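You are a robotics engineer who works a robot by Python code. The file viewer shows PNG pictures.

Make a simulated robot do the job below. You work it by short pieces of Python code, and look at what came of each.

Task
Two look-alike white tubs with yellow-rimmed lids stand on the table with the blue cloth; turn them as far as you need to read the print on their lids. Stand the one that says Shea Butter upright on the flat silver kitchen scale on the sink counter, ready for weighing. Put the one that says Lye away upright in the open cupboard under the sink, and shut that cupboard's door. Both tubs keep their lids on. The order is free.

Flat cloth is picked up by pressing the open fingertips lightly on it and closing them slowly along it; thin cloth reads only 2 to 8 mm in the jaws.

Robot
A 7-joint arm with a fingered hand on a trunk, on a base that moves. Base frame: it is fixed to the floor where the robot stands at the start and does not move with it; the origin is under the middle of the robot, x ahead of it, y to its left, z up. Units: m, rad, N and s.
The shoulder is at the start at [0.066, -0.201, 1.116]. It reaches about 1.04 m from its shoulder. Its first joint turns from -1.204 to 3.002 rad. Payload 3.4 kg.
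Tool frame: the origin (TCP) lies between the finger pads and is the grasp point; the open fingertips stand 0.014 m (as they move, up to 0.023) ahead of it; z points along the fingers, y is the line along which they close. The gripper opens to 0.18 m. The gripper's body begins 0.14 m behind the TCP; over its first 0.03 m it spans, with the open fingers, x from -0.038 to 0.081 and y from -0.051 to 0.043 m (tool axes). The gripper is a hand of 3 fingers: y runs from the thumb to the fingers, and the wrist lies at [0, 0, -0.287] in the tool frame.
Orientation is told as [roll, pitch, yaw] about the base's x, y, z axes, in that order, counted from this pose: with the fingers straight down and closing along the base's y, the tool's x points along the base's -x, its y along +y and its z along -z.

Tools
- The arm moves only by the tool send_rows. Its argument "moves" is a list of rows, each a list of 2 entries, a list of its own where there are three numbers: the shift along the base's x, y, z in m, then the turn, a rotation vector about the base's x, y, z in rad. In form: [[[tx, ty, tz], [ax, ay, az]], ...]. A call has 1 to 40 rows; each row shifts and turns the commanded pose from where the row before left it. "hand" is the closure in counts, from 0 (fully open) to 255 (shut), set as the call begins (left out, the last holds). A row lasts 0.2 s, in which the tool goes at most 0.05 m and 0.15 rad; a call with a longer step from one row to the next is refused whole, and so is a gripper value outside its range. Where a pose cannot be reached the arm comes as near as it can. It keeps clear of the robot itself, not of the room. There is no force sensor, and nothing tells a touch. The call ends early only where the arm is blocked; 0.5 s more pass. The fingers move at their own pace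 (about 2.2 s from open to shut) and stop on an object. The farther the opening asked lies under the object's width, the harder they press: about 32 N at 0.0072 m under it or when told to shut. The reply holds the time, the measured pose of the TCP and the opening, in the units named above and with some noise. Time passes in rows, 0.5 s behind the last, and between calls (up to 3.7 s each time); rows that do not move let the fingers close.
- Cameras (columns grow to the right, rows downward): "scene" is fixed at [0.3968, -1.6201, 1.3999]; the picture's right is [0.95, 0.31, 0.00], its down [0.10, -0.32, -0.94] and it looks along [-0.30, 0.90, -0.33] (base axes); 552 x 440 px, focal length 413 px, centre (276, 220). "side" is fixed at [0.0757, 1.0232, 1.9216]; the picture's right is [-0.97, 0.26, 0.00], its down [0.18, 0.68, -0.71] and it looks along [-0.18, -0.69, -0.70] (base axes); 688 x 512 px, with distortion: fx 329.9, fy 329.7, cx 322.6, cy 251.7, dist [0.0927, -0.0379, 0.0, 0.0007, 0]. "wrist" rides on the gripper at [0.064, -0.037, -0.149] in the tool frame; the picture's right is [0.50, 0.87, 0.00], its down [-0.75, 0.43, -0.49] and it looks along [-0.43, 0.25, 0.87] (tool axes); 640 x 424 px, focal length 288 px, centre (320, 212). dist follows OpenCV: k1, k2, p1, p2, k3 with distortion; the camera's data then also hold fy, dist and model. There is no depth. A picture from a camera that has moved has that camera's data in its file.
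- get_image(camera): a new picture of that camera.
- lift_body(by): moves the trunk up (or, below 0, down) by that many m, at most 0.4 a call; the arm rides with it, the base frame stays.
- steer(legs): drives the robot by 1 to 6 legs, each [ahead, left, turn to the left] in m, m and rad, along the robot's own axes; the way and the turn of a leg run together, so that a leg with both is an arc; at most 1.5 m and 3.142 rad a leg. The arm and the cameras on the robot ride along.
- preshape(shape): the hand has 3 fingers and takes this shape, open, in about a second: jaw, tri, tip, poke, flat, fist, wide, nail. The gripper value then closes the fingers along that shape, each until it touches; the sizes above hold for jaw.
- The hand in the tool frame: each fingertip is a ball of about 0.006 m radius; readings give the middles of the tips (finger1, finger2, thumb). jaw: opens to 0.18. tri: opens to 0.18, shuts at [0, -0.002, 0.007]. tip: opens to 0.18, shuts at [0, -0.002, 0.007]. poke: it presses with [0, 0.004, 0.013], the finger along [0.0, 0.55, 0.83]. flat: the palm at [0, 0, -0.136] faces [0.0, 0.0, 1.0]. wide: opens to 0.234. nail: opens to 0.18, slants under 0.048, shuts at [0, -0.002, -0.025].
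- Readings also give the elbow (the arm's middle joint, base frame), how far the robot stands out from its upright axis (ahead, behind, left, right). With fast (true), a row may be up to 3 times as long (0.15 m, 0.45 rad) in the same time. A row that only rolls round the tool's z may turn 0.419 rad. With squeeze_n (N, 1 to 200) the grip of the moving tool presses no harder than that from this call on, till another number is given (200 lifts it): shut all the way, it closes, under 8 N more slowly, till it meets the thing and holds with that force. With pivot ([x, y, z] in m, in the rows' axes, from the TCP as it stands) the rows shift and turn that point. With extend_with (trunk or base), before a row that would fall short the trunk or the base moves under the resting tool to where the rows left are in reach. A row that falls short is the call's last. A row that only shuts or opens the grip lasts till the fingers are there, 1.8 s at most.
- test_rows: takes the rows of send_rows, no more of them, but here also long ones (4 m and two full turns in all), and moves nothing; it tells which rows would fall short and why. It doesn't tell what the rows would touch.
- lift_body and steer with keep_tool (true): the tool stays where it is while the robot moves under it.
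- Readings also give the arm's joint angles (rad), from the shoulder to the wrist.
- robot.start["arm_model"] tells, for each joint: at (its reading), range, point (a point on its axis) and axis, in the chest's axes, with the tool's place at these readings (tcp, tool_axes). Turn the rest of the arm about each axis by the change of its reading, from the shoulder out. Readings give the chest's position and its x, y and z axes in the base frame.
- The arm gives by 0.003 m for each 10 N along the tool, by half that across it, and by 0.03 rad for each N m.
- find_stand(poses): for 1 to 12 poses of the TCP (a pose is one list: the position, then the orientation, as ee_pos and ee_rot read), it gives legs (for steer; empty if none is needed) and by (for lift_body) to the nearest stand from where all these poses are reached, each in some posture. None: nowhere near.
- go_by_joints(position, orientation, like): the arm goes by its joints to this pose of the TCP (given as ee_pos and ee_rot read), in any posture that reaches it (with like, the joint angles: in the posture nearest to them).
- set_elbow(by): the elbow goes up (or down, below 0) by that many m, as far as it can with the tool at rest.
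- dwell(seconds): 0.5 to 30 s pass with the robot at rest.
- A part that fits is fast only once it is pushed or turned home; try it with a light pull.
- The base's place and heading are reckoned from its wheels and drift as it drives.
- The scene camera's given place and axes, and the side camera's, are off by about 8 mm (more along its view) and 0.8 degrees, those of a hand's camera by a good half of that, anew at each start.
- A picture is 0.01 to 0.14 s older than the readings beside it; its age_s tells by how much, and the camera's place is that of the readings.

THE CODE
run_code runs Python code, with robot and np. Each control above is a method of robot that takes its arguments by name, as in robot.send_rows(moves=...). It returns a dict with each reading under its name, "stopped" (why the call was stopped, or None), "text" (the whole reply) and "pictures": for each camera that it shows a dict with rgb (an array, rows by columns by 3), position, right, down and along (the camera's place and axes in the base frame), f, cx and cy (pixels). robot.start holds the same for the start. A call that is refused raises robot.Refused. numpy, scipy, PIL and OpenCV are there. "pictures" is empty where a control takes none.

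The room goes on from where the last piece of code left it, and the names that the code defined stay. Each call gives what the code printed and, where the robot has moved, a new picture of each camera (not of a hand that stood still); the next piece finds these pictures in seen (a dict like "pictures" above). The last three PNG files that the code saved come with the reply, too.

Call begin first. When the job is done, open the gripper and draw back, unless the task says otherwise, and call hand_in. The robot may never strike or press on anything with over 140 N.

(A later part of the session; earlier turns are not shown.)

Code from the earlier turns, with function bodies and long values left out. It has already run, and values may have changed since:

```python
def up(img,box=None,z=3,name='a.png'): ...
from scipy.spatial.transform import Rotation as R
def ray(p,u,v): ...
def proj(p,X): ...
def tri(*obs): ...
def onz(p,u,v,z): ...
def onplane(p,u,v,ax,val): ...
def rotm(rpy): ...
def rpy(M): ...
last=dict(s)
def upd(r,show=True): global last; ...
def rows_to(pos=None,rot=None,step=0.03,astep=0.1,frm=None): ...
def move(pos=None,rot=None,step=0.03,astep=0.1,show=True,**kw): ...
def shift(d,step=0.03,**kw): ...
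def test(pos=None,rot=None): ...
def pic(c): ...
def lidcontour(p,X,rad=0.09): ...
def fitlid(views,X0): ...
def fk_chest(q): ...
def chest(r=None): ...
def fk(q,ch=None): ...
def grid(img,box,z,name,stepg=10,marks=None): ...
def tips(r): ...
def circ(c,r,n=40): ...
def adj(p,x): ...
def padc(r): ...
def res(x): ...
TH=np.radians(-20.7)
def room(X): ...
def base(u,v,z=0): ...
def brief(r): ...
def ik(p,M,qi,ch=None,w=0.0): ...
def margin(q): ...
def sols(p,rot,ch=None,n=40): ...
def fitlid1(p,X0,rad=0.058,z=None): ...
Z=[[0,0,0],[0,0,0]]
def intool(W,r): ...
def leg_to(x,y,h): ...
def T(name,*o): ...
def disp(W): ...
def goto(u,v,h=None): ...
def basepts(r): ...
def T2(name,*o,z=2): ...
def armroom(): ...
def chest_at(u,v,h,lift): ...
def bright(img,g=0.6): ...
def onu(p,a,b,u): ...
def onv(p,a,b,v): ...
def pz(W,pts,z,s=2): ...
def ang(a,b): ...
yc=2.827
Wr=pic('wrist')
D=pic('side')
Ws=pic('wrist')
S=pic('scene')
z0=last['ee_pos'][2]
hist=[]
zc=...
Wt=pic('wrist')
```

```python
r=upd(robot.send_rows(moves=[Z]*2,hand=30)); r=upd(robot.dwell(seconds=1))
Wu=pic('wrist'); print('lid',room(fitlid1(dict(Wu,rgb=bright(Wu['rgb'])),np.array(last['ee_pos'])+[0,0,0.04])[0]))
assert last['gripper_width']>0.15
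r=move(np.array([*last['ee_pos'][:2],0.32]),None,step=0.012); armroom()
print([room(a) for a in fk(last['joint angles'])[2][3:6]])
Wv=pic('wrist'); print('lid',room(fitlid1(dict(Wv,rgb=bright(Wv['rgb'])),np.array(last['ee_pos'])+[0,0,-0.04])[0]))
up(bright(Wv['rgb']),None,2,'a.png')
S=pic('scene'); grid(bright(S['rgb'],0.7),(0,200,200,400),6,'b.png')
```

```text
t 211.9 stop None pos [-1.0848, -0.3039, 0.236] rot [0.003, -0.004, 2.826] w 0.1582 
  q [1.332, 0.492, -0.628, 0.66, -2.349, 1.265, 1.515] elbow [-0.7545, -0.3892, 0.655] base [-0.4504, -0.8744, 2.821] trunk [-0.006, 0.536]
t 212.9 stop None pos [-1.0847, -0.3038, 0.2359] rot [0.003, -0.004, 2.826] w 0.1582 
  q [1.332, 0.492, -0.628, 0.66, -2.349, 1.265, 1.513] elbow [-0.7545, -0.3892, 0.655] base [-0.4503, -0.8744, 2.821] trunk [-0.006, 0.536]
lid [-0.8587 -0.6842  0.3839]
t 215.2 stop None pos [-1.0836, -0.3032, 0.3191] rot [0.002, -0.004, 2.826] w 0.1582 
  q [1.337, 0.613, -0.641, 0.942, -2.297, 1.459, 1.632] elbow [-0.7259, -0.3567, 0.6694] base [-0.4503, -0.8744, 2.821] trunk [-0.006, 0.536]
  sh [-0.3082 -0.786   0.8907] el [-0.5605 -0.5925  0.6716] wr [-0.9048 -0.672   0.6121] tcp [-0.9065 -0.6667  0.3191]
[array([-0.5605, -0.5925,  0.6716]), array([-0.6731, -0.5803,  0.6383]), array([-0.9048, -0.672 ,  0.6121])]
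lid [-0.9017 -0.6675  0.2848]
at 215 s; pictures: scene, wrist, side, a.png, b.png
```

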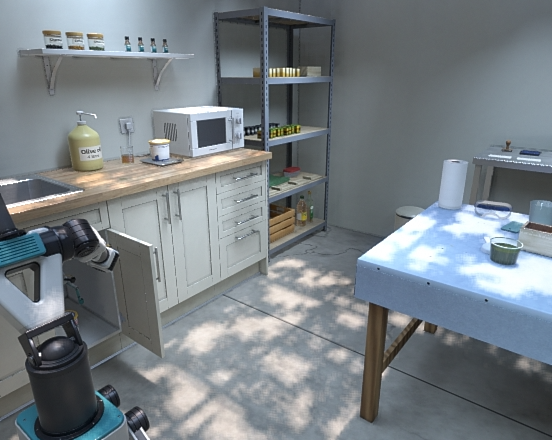

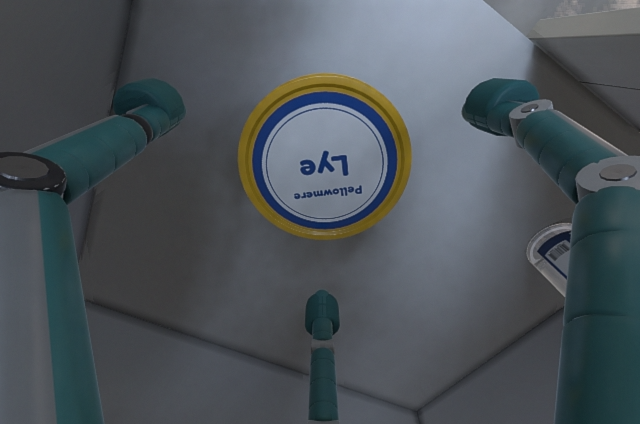

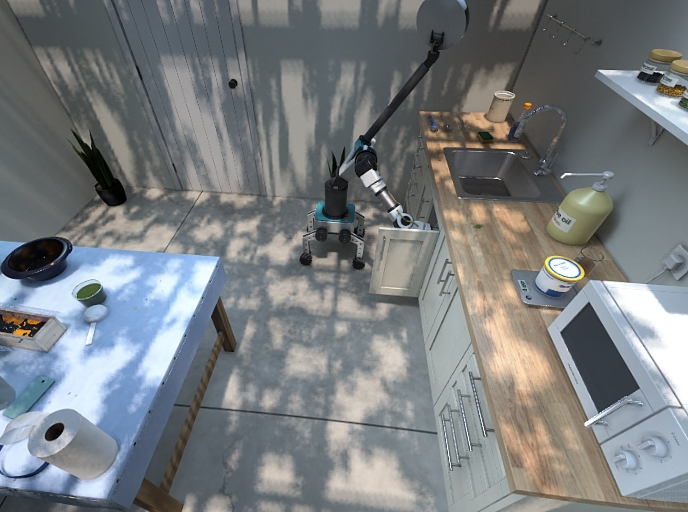

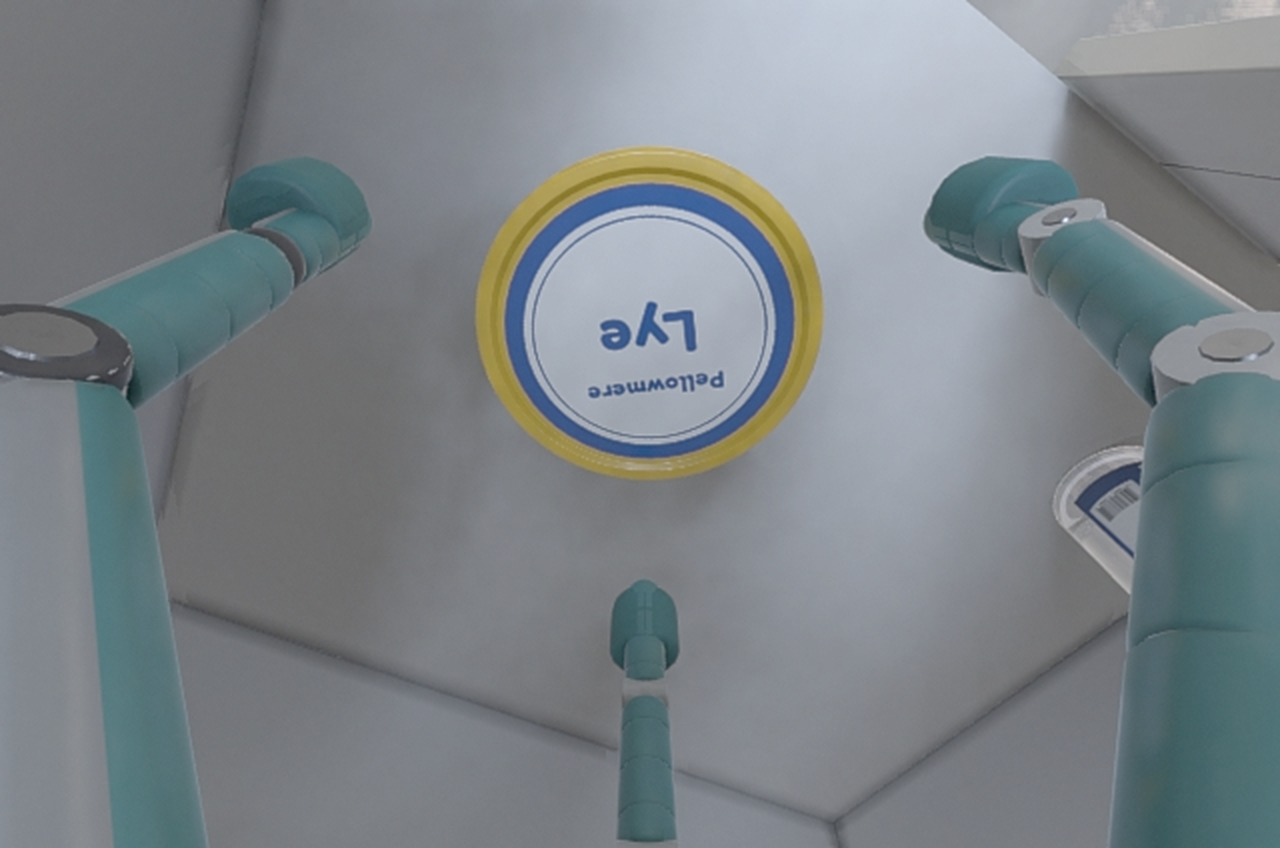

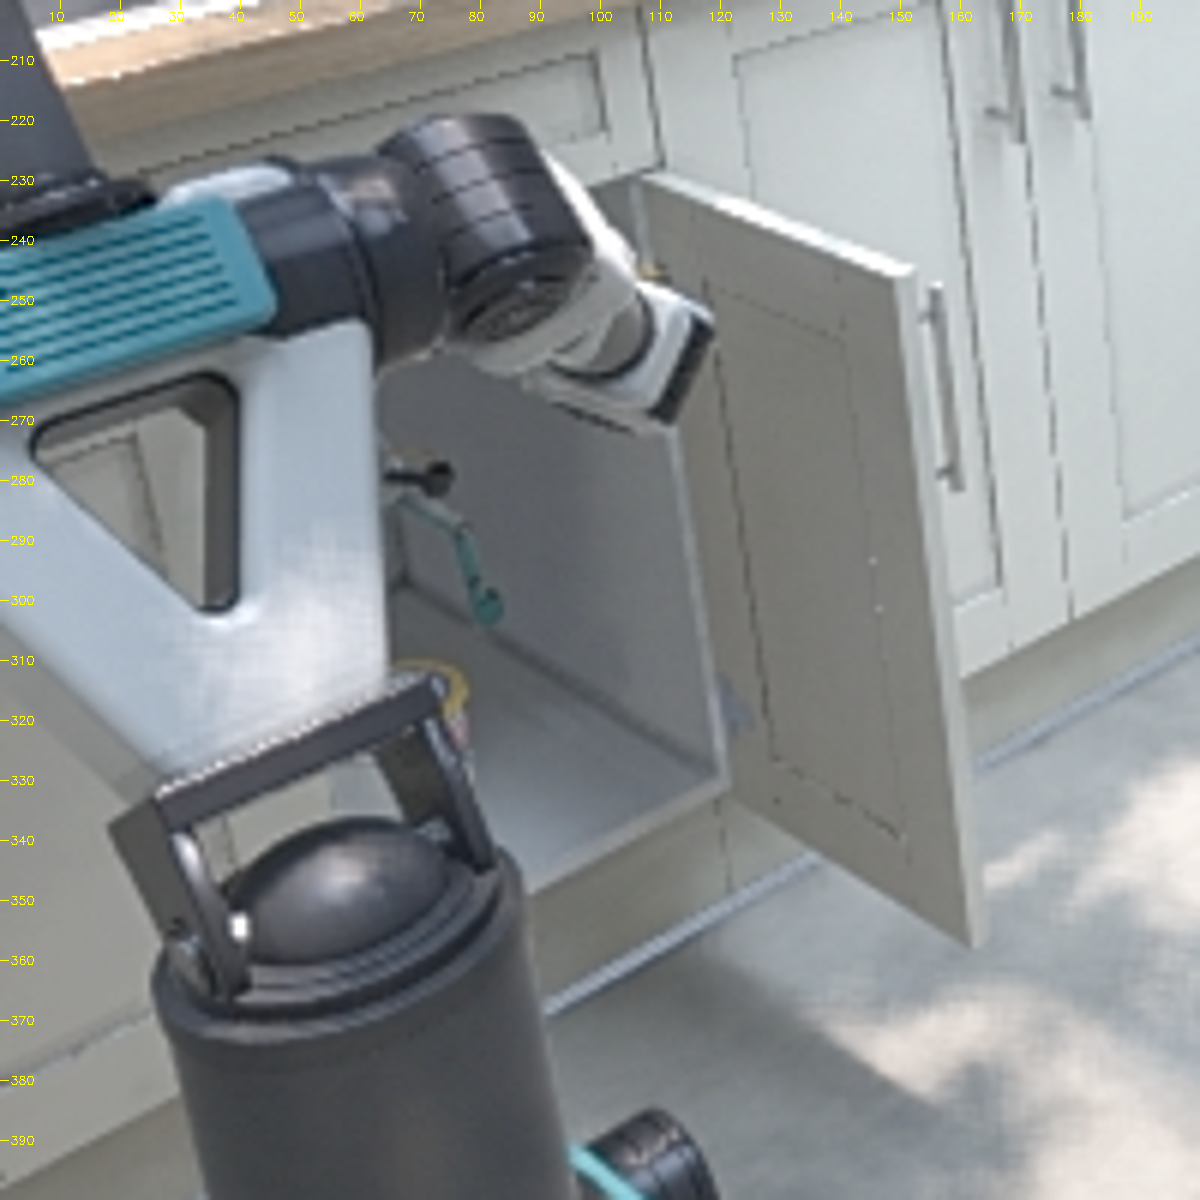

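```python
r=upd(robot.steer(legs=[[-0.18,0,0]])); r=upd(robot.dwell(seconds=1),False); armroom()
Ww=pic('wrist')
r=upd(robot.steer(legs=[[-0.22,0,0]])); r=upd(robot.dwell(seconds=1.5),False); armroom()
Wx=pic('wrist')
up(bright(Ww['rgb']),None,2,'a.png');up(bright(Wx['rgb']),None,2,'b.png')
```

```text
t 216.9 stop None pos [-0.9117, -0.3611, 0.3191] rot [0.003, -0.005, 2.828] w 0.1582 
  q [1.337, 0.613, -0.641, 0.942, -2.297, 1.459, 1.632] elbow [-0.557, -0.4118, 0.6715] base [-0.2773, -0.9304, 2.835] trunk [-0.006, 0.536]
  sh [-0.1264 -0.7769  0.8903] el [-0.3796 -0.5849  0.6709] wr [-0.7235 -0.6662  0.6115] tcp [-0.7254 -0.6606  0.3189]
t 219.9 stop None pos [-0.7059, -0.4289, 0.3195] rot [0.003, -0.005, 2.83] w 0.1582 
  q [1.337, 0.613, -0.641, 0.942, -2.297, 1.459, 1.632] elbow [-0.3513, -0.4796, 0.6701] base [-0.0694, -0.9943, 2.833] trunk [-0.006, 0.536]
  sh [ 0.0901 -0.7662  0.8889] el [-0.1633 -0.5741  0.6698] wr [-0.5072 -0.6554  0.6103] tcp [-0.5089 -0.651   0.3193]
at 221 s; pictures: scene, wrist, side, a.png, b.png
```

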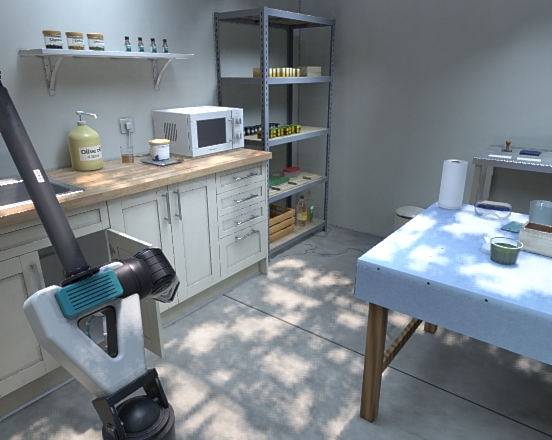

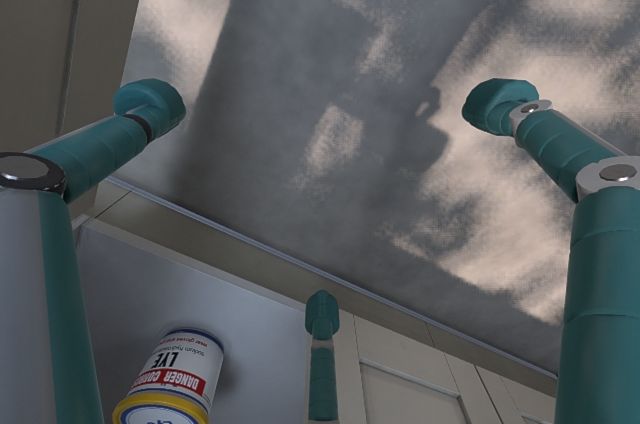

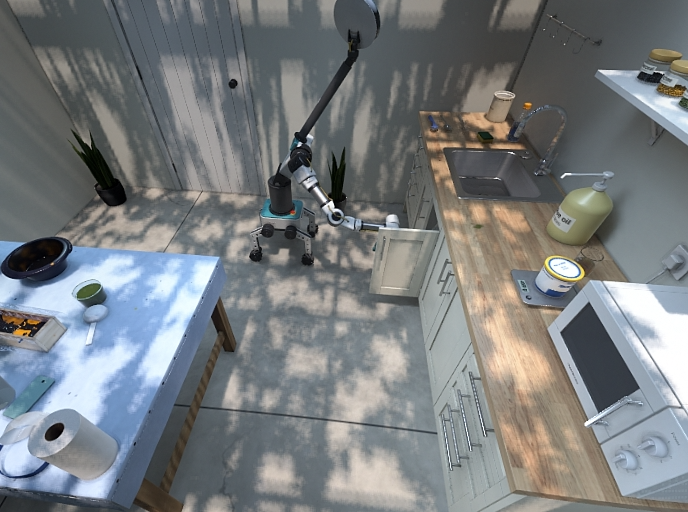

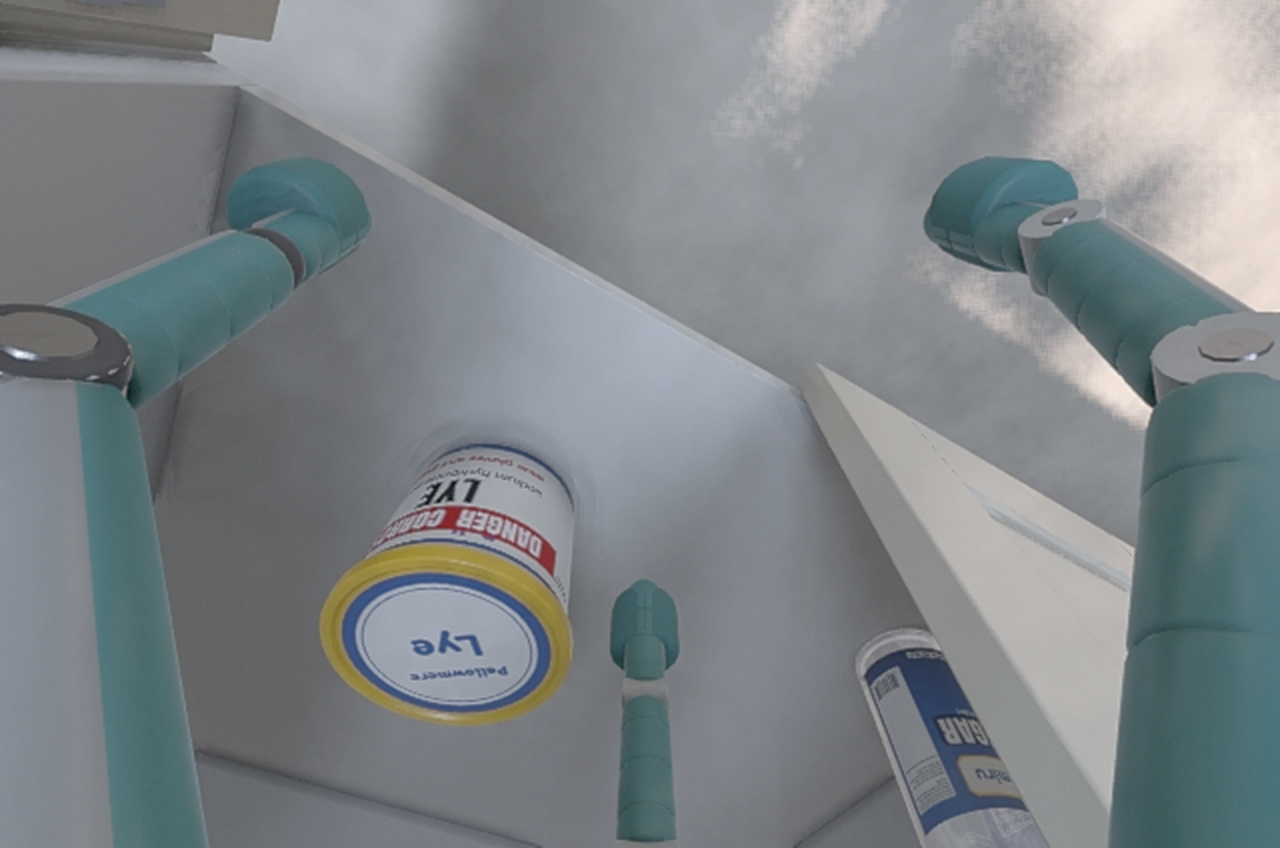

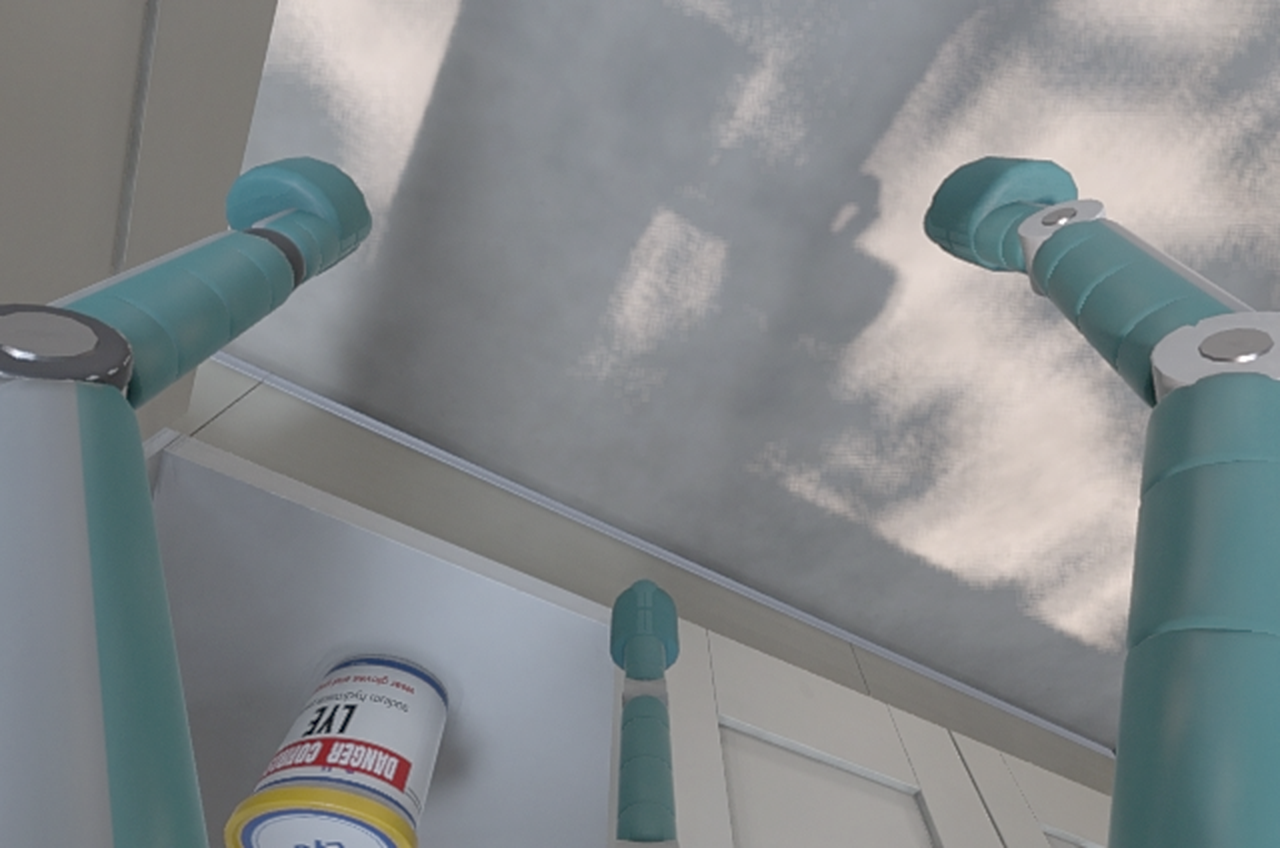

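```python
r=move(base(-0.40,-0.68,0.33),[0,0,yc],step=0.025); armroom()
r=upd(robot.lift_body(by=0.27)); armroom()
r=move(base(-0.32,-0.68,0.93),[0,0,yc],step=0.03); armroom()
r=goto(0.06,-0.70)
r=upd(robot.dwell(seconds=2),False); armroom()
Wy=pic('wrist'); up(Wy['rgb'],None,2,'a.png')
```

```text
t 223.7 stop None pos [-0.6135, -0.495, 0.3317] rot [0.003, 0.004, 2.831] w 0.1582 
  q [1.103, 0.791, -0.637, 1.445, -2.229, 1.532, 1.906] elbow [-0.2611, -0.4497, 0.6586] base [-0.0696, -0.9943, 2.833] trunk [-0.006, 0.536]
  sh [ 0.0906 -0.7661  0.889 ] el [-0.0877 -0.5153  0.6559] wr [-0.4002 -0.6867  0.6213] tcp [-0.3989 -0.6799  0.3317]
t 227.7 stop None pos [-0.6136, -0.495, 0.5987] rot [-0.003, 0.001, 2.832] w 0.1582 
  q [1.012, 0.564, -0.916, 0.801, -2.143, 1.372, 1.688] elbow [-0.2669, -0.5259, 0.978] base [-0.0696, -0.9943, 2.833] trunk [-0.276, 0.266]
  sh [ 0.2256 -0.7573  1.169 ] el [-0.0641 -0.5877  0.9781] wr [-0.3977 -0.6826  0.8904] tcp [-0.399  -0.6799  0.5987]
t 231.2 stop None pos [-0.5392, -0.5209, 0.9318] rot [0.004, 0.001, 2.821] w 0.1582 
  q [1.436, 0.923, -1.073, 1.457, -1.751, 1.862, 2.054] elbow [-0.2076, -0.4331, 1.1276] base [-0.0696, -0.9943, 2.833] trunk [-0.276, 0.266]
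  sh [ 0.2256 -0.7566  1.1695] el [-0.0407 -0.4803  1.1264] wr [-0.3192 -0.6818  1.2226] tcp [-0.3203 -0.6779  0.9318]
t 234.4 stop None pos [-0.6671, -0.2095, 0.9339] rot [-0.003, 0.002, 2.828] w 0.1582 
  q [1.436, 0.925, -1.073, 1.461, -1.752, 1.862, 2.053] elbow [-0.332, -0.1187, 1.129] base [-0.1983, -0.6756, 2.836] trunk [-0.277, 0.265]
  room base [ 0.0533 -0.7021] hdg room 183.19083069910147 tcp [-0.55   -0.4318  0.9339] [0.68, 0.283, 0.263, 0.572]
  sh [-0.0043 -0.5049  1.1687] el [-0.2711 -0.2292  1.1253] wr [-0.5483 -0.4323  1.2219] tcp [-0.5502 -0.425   0.9326]
at 236 s; pictures: scene, wrist, side, a.png
```

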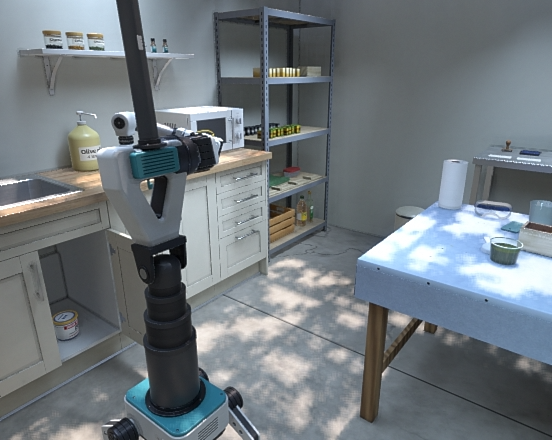

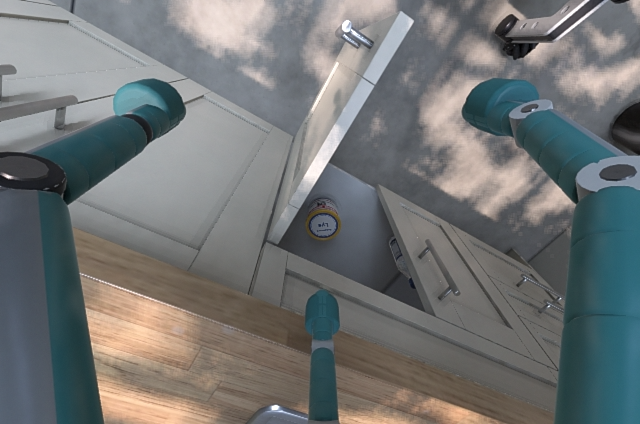

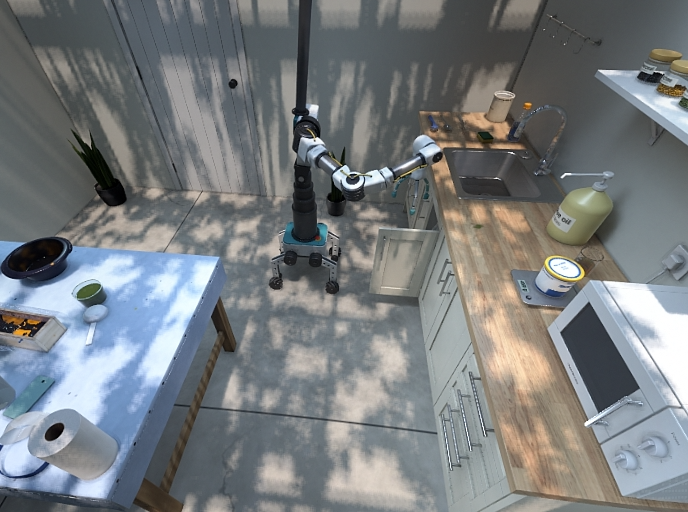

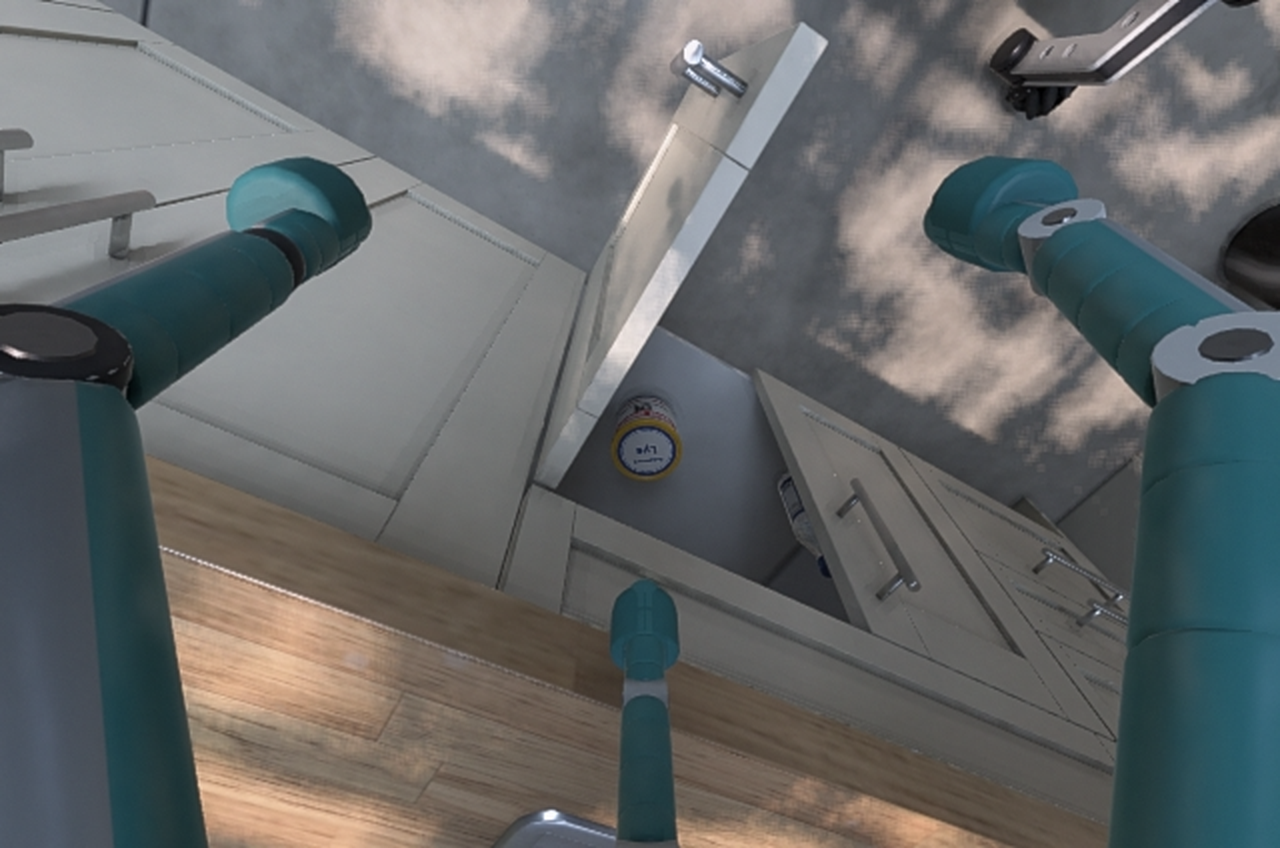

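```python
r=move(base(-0.46,-0.29,0.88),[0,0,yc],step=0.025); r=upd(robot.dwell(seconds=1),False); armroom()
Wz=pic('wrist'); up(Wz['rgb'],None,2,'a.png')
print('outer tip',pz(Wy,[(802,22),(828,42)],0.73),'hinge',pz(Wy,[(535,480),(555,489)],0.73),'rail bottom',pz(Wy,[(533,484),(868,633),(1115,743)],0.733))
```

```text
t 238.4 stop None pos [-0.5356, -0.114, 0.8789] rot [0.001, -0.001, 2.828] w 0.1582 
  q [1.232, 1.325, -1.044, 1.662, -1.669, 1.684, 1.883] elbow [-0.1799, -0.0851, 1.1317] base [-0.1983, -0.676, 2.836] trunk [-0.277, 0.265]
  sh [-0.0031 -0.5056  1.1693] el [-0.139  -0.1459  1.1332] wr [-0.4578 -0.3021  1.17  ] tcp [-0.4604 -0.2957  0.879 ]
outer tip [array([-0.4158, -0.4376,  0.73  ]), array([-0.415 , -0.4542,  0.73  ])] hinge [array([-0.7352, -0.4545,  0.73  ]), array([-0.7344, -0.4708,  0.73  ])] rail bottom [array([-0.737 , -0.4543,  0.733 ]), array([-0.7215, -0.7736,  0.733 ]), array([-0.7058, -1.0984,  0.733 ])]
at 239 s; pictures: scene, wrist, side, a.png
```

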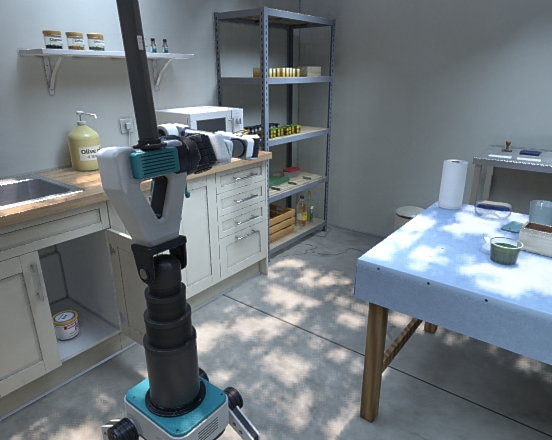

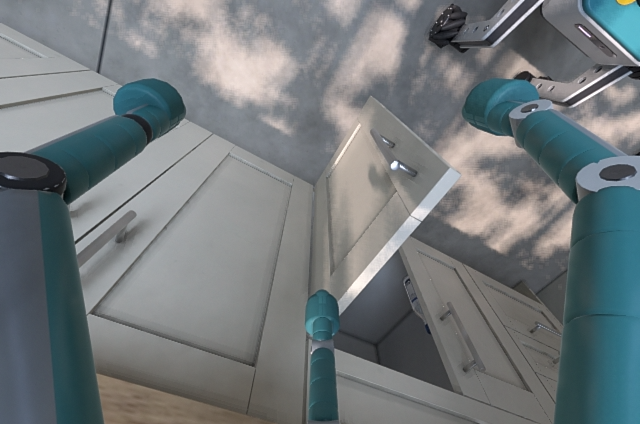

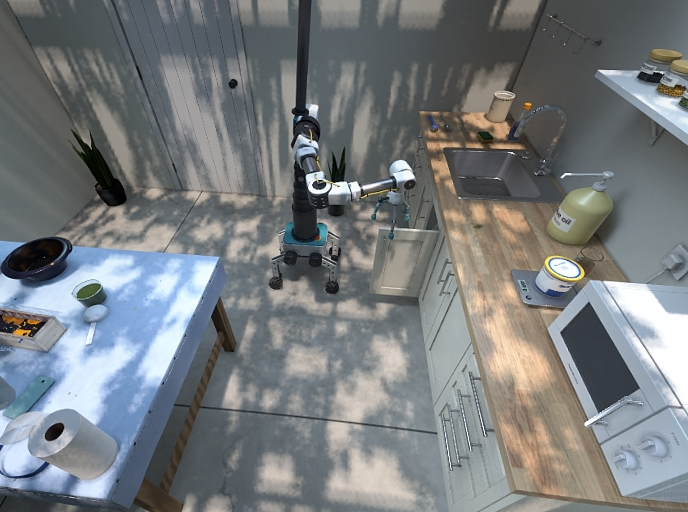

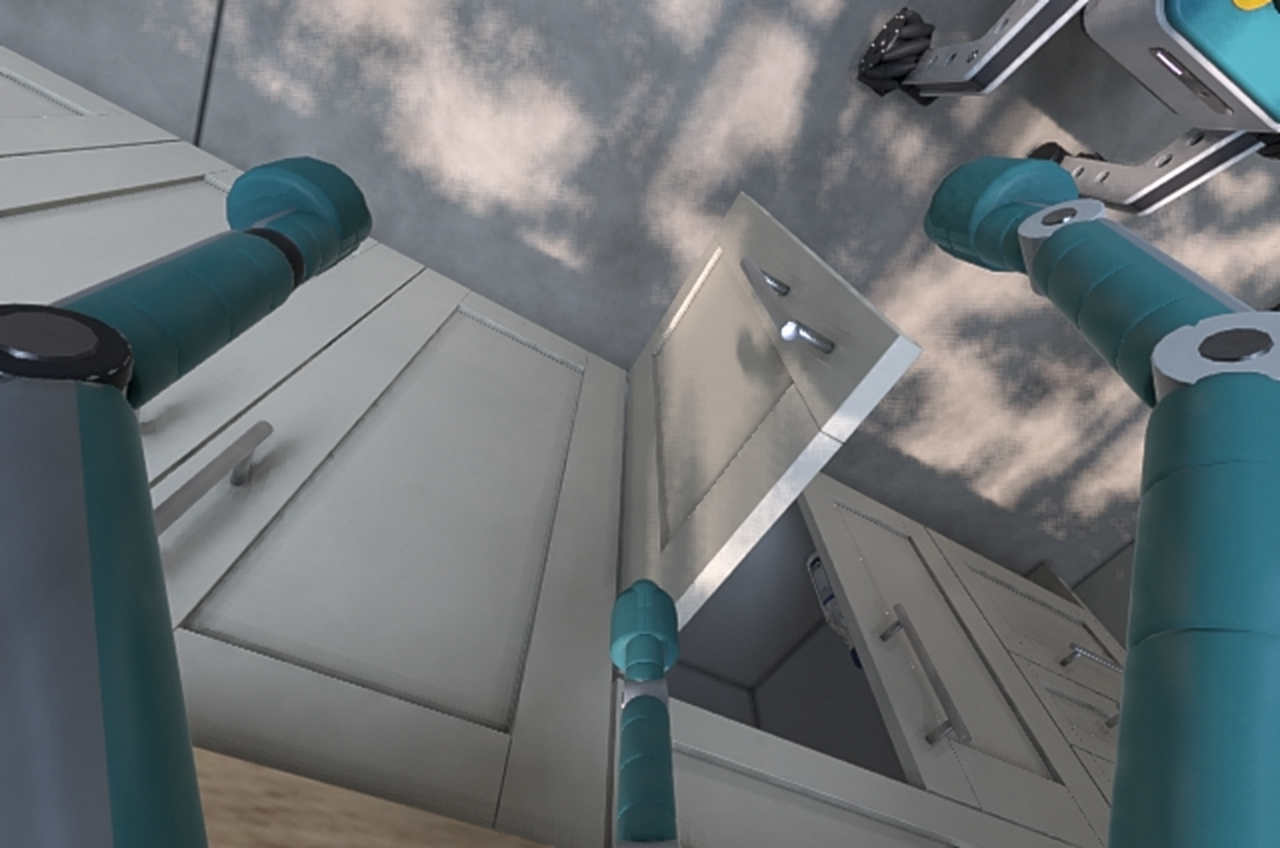

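```python
T2('tip outer',(Wy,802,22),(Wz,901,335)); T2('tip inner',(Wy,828,42),(Wz,920,349)); T2('left top',(Wy,868,633),(Wz,925,791))
T2('handle top',(Wy,693,52),(Wz,790,331))
HG=np.array([-0.737,-0.4545]); A0=np.radians(3.0)
def door_pose(th,gap=0.0,rad=0.215,z=0.695,pitch=np.radians(45)):
    # th: opening angle; returns TCP pose with the fingertips 'gap' off the outer face
    a=A0+th
    e=np.array([np.sin(a),-np.cos(a)]); n=np.array([np.cos(a),np.sin(a)])
    c=HG+rad*e+(gap+0.014)*n
    az=np.pi+A0+0.65*th    # azimuth of the fingers in the room
    h=base(np.cos(az),np.sin(az)); Mv=rotm([0,0,az+TH])
    side=np.cross(h,[0,0,1.]); M=R.from_rotvec(side*pitch).as_matrix()@Mv
    return base(c[0],c[1],z),rpy(M),M
p,o,M=door_pose(np.pi/2,0.06); print(room(p),o,room(M[:,2]))
rows=rows_to(p,o,step=0.025,astep=0.08); frm=(p,o)
for d in np.arange(85,-1,-5):
    p2,o2,_=door_pose(np.radians(d)); rows+=rows_to(p2,o2,step=0.5,astep=1,frm=frm); frm=(p2,o2)
print(len(rows)); print(robot.test_rows(moves=rows)['text'])
q=np.array(last['joint angles'])
for d in (90,70,45,20,0):
    p2,o2,M=door_pose(np.radians(d)); q,e=ik(p2,M,q,w=0.002); pts=fk(q)[2]; print(d,q.round(2),round(e,4),room(pts[3]),room(pts[5]))
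```

```text
tip outer [-0.4154 -0.4378  0.7271] [0.0003 0.0003]
tip inner [-0.4151 -0.4544  0.7255] [0.0011 0.0011]
left top [-0.7214 -0.7723  0.7338] [0.0006 0.0006]
handle top [-0.4523 -0.4003  0.6913] [0.0004 0.0004]
[-0.5262 -0.3693  0.695 ] [ 0.     -0.7854 -2.4295] [-0.3374 -0.6214 -0.7071]
34
every row is in reach
fingertips at the last pose, as now bent (base frame): [[-0.869, -0.428, 0.637], [-0.969, -0.396, 0.743], [-0.88, -0.289, 0.691]]
90 [ 0.28  1.07 -0.5   1.42 -1.23  0.89  0.24] 0.0001 [-0.0856 -0.1799  0.9789] [-0.4262 -0.2509  0.8982]
70 [ 0.27  1.04 -0.54  1.66 -1.62  0.66  0.83] 0.0 [-0.0844 -0.1864  0.9678] [-0.3928 -0.3519  0.8981]
45 [ 0.31  0.72 -0.41  1.79 -2.35  0.88  1.5 ] 0.0 [-0.1075 -0.2673  0.8839] [-0.3961 -0.4796  0.8981]
20 [ 0.44  0.4  -0.42  1.7  -2.81  1.08  1.82] 0.0 [-0.1604 -0.3764  0.8411] [-0.4449 -0.5909  0.8981]
0 [ 0.88  0.43 -0.94  1.42 -2.86  1.08  2.42] 0.0001 [-0.2771 -0.3824  0.9266] [-0.509  -0.6577  0.8982]
at 239 s; pictures: scene, wrist, side
```

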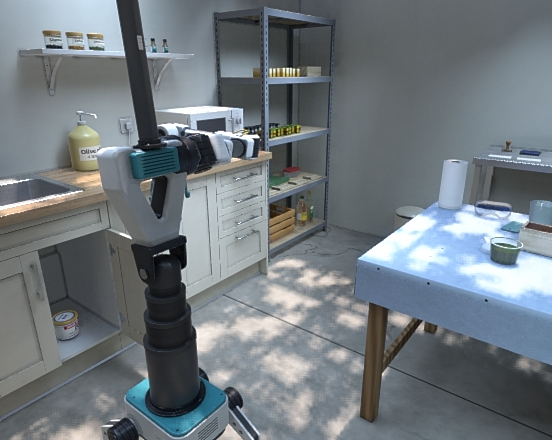

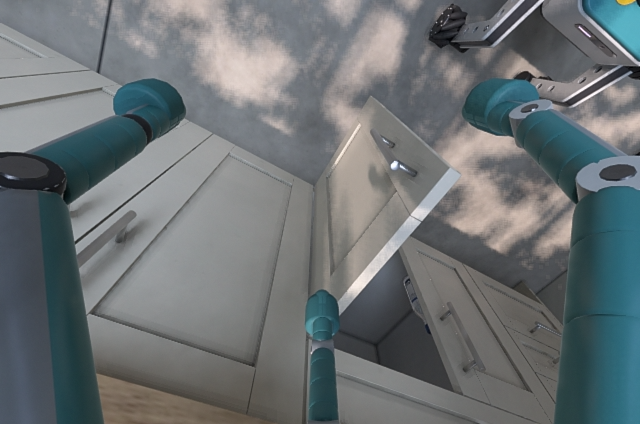

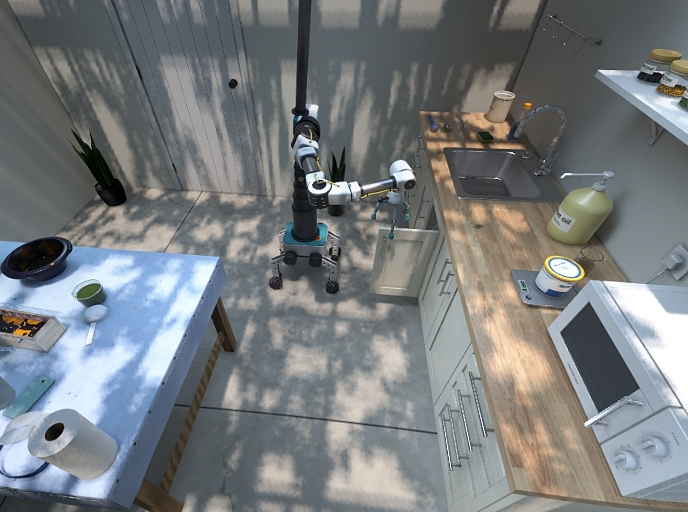

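```python
def door_pose(th,gap=0.0,rad=0.205,z=0.692,pitch=np.radians(55)):
    a=A0+th
    e=np.array([np.sin(a),-np.cos(a)]); n=np.array([np.cos(a),np.sin(a)])
    c=HG+rad*e+(gap+0.016)*n
    az=np.pi+A0+0.3+0.55*th
    h=base(np.cos(az),np.sin(az)); Mv=rotm([0,0,az+TH])
    side=np.cross(h,[0,0,1.]); M=R.from_rotvec(side*pitch).as_matrix()@Mv
    return base(c[0],c[1],z),rpy(M),M
r=upd(robot.send_rows(moves=[Z]*2,hand=250)); r=upd(robot.dwell(seconds=1)); print(r['fingertips'])
p,o,M=door_pose(np.pi/2,0.06)
rows=rows_to(p,o,step=0.025,astep=0.08); n0=len(rows); frm=(p,o)
for d in np.arange(84,-1,-6):
    p2,o2,_=door_pose(np.radians(d)); rows+=rows_to(p2,o2,step=0.5,astep=1,frm=frm); frm=(p2,o2)
t=robot.test_rows(moves=rows)['text']; print(t)
if t.startswith('every'):
    r=move(p,o,step=0.02,astep=0.07); armroom()
    W=pic('wrist'); up(W['rgb'],None,2,'a.png')
    D=pic('side'); grid(D['rgb'],(300,160,460,310),7,'b.png')
```

```text
t 245.3 stop None pos [-0.5352, -0.1139, 0.879] rot [0.001, 0.001, 2.826] w 0.0052 
  q [1.232, 1.325, -1.044, 1.662, -1.669, 1.686, 1.883] elbow [-0.1799, -0.0851, 1.1317] base [-0.1985, -0.676, 2.836] trunk [-0.277, 0.265]
t 246.3 stop None pos [-0.5352, -0.1139, 0.879] rot [0.001, 0.001, 2.826] w 0.0035 
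  q [1.232, 1.325, -1.044, 1.662, -1.669, 1.686, 1.883] elbow [-0.1799, -0.0851, 1.1317] base [-0.1985, -0.676, 2.836] trunk [-0.277, 0.265]
[[0.0071, 0.004, 0.0078], [-0.0074, 0.0041, 0.0072], [-0.0001, -0.0074, 0.0075]]
every row is in reach
fingertips at the last pose, as now bent (base frame): [[-0.898, -0.366, 0.684], [-0.906, -0.366, 0.695], [-0.902, -0.354, 0.689]]
t 251.3 stop None pos [-0.6294, -0.1517, 0.6938] rot [0.001, -0.964, -2.289] w 0.0035 
  q [0.621, 1.145, -1.077, 1.096, -0.536, 1.016, -0.398] elbow [-0.1768, -0.118, 1.0179] base [-0.1985, -0.676, 2.836] trunk [-0.277, 0.265]
  sh [-0.0029 -0.5053  1.1696] el [-0.1271 -0.1728  1.0174] wr [-0.4508 -0.148   0.8623] tcp [-0.5351 -0.3644  0.6938]
at 251 s; pictures: scene, wrist, side, a.png, b.png
```

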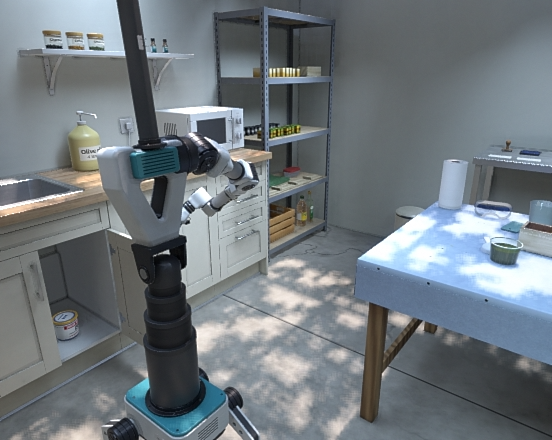

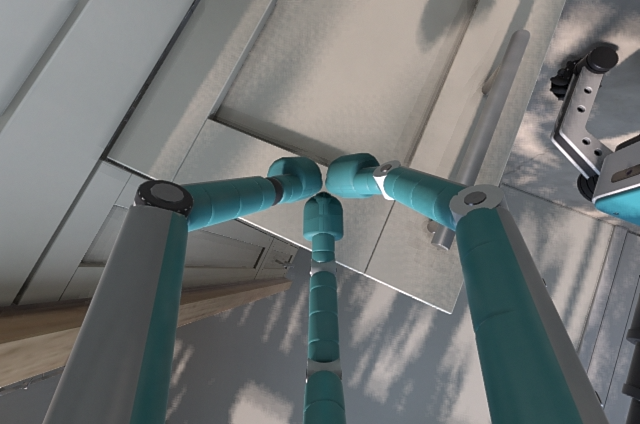

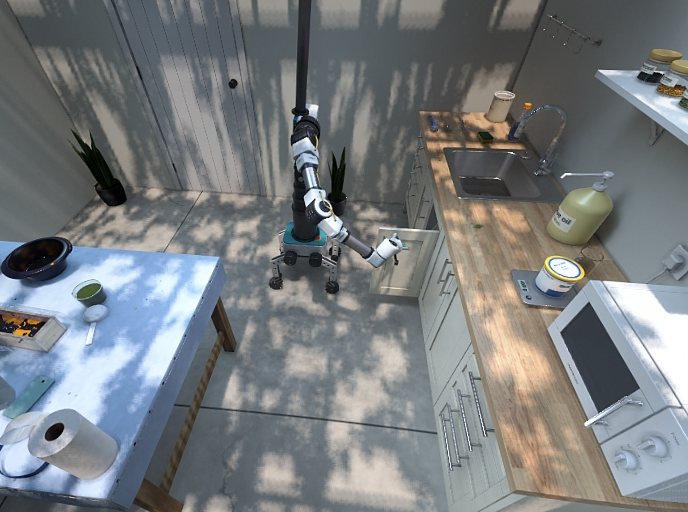

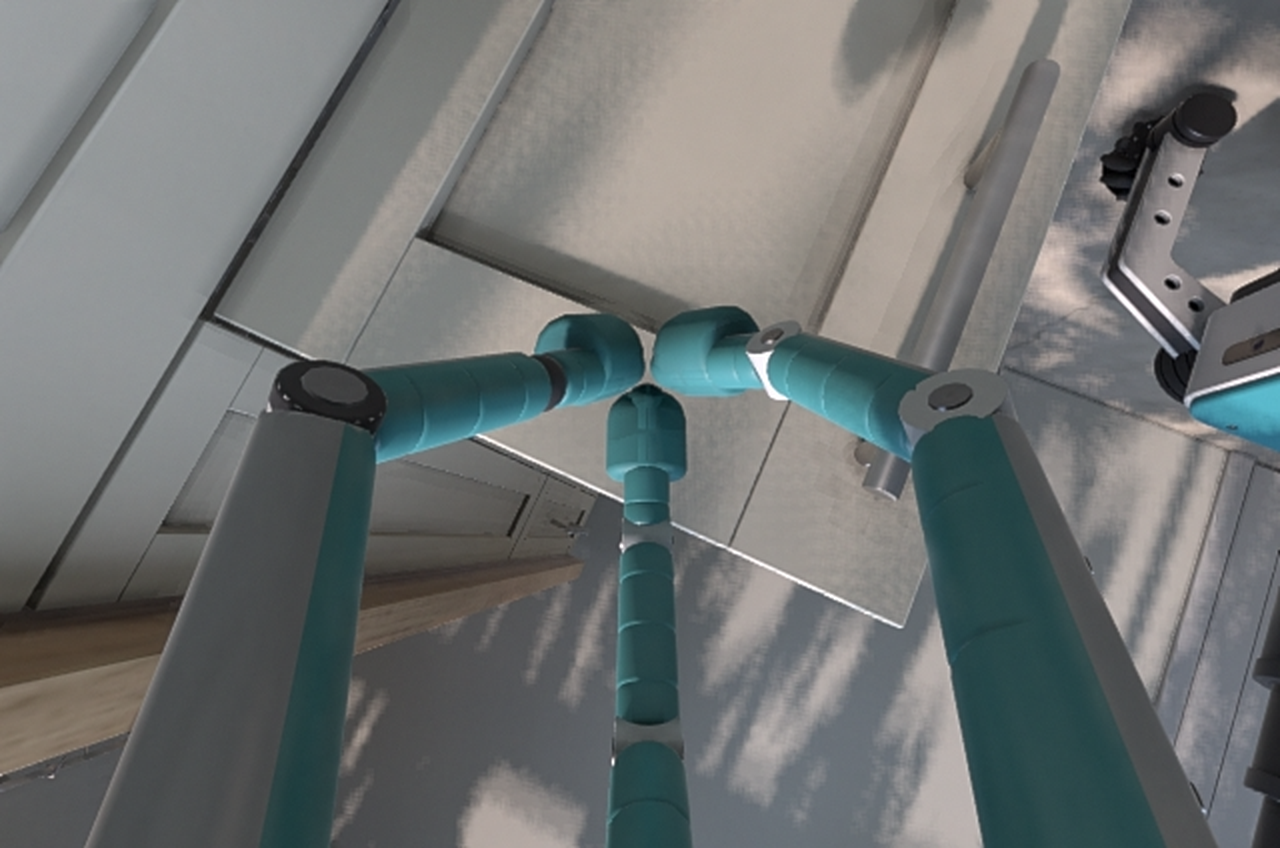

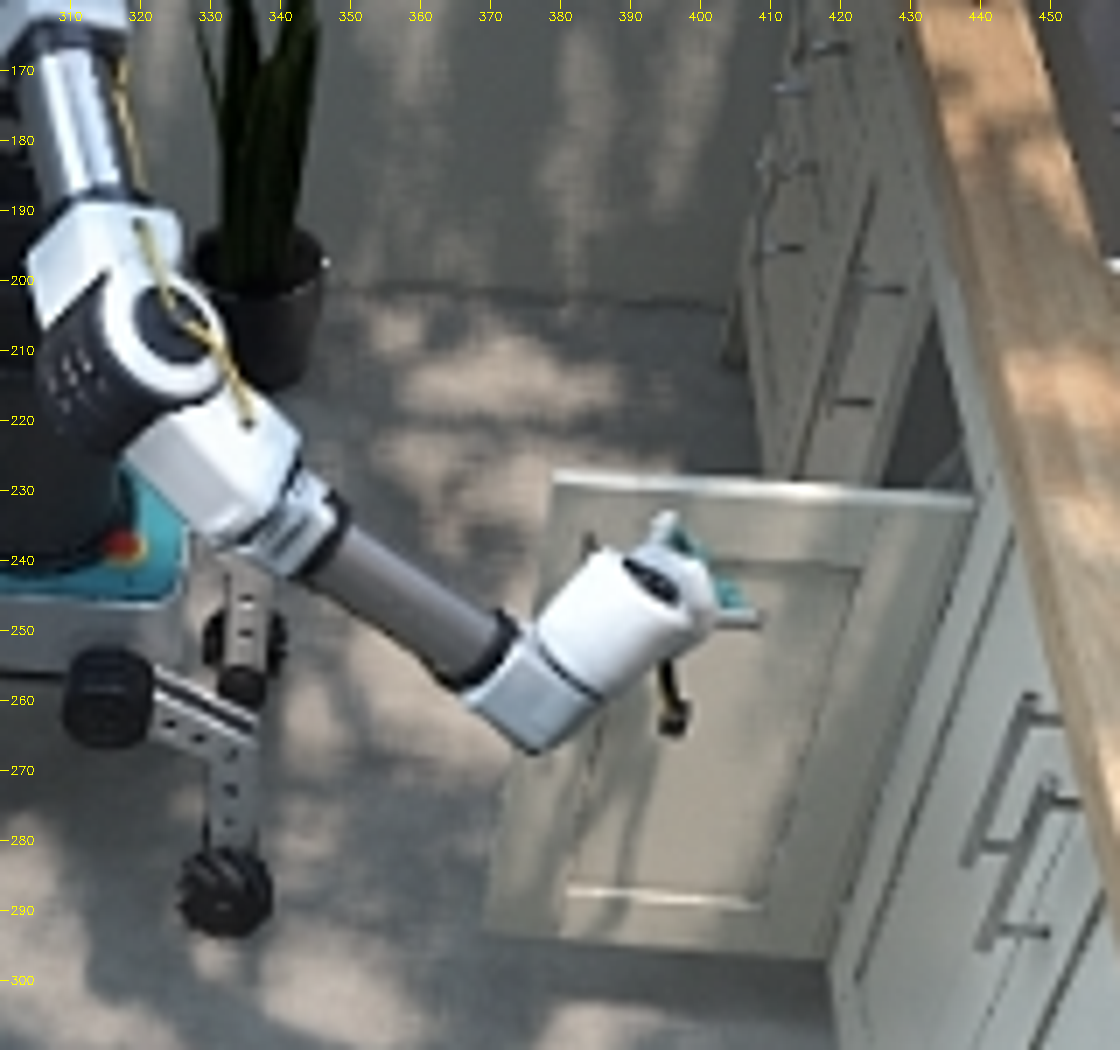

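```python
def arc(d0,d1,stepd=2.5,gap=0.0):
    n=int(np.ceil(abs(d0-d1)/stepd)); frm=(last['ee_pos'],last['ee_rot']); rows=[]
    for d in np.linspace(d0,d1,n+1)[1:]:
        p2,o2,_=door_pose(np.radians(d),gap); rows+=rows_to(p2,o2,step=0.02,astep=0.1,frm=frm); frm=(p2,o2)
    r=upd(robot.send_rows(moves=rows)); armroom(); print('  aim',room(p2)); return r
p,o,M=door_pose(np.pi/2,0.0); r=move(p,o,step=0.007); armroom()
r=arc(90,45,2.0)
W=pic('wrist'); up(W['rgb'],None,2,'a.png')
D=pic('side'); grid(D['rgb'],(300,160,460,310),7,'b.png')
```

```text
t 254.1 stop None pos [-0.6517, -0.2138, 0.689] rot [-0.013, -0.96, -2.282] w 0.0033 
  q [0.606, 1.136, -1.082, 1.26, -0.595, 0.855, -0.311] elbow [-0.1801, -0.1188, 1.0107] base [-0.1985, -0.676, 2.836] trunk [-0.277, 0.265]
  sh [-0.0029 -0.5056  1.1696] el [-0.1261 -0.1748  1.0132] wr [-0.449  -0.2138  0.8601] tcp [-0.5341 -0.4304  0.689 ]
t 259.3 stop None pos [-0.7411, -0.3357, 0.693] rot [0.009, -0.963, -2.723] w 0.0033 
  q [0.909, 1.068, -1.555, 1.639, -0.871, 0.016, 0.394] elbow [-0.2299, -0.1179, 1.0259] base [-0.1985, -0.676, 2.836] trunk [-0.277, 0.265]
  sh [-0.002  -0.5073  1.1697] el [-0.1749 -0.1944  1.0236] wr [-0.406  -0.4145  0.8608] tcp [-0.5746 -0.576   0.693 ]
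  aim [-0.5739 -0.5798  0.692 ]
at 259 s; pictures: scene, wrist, side, a.png, b.png
```

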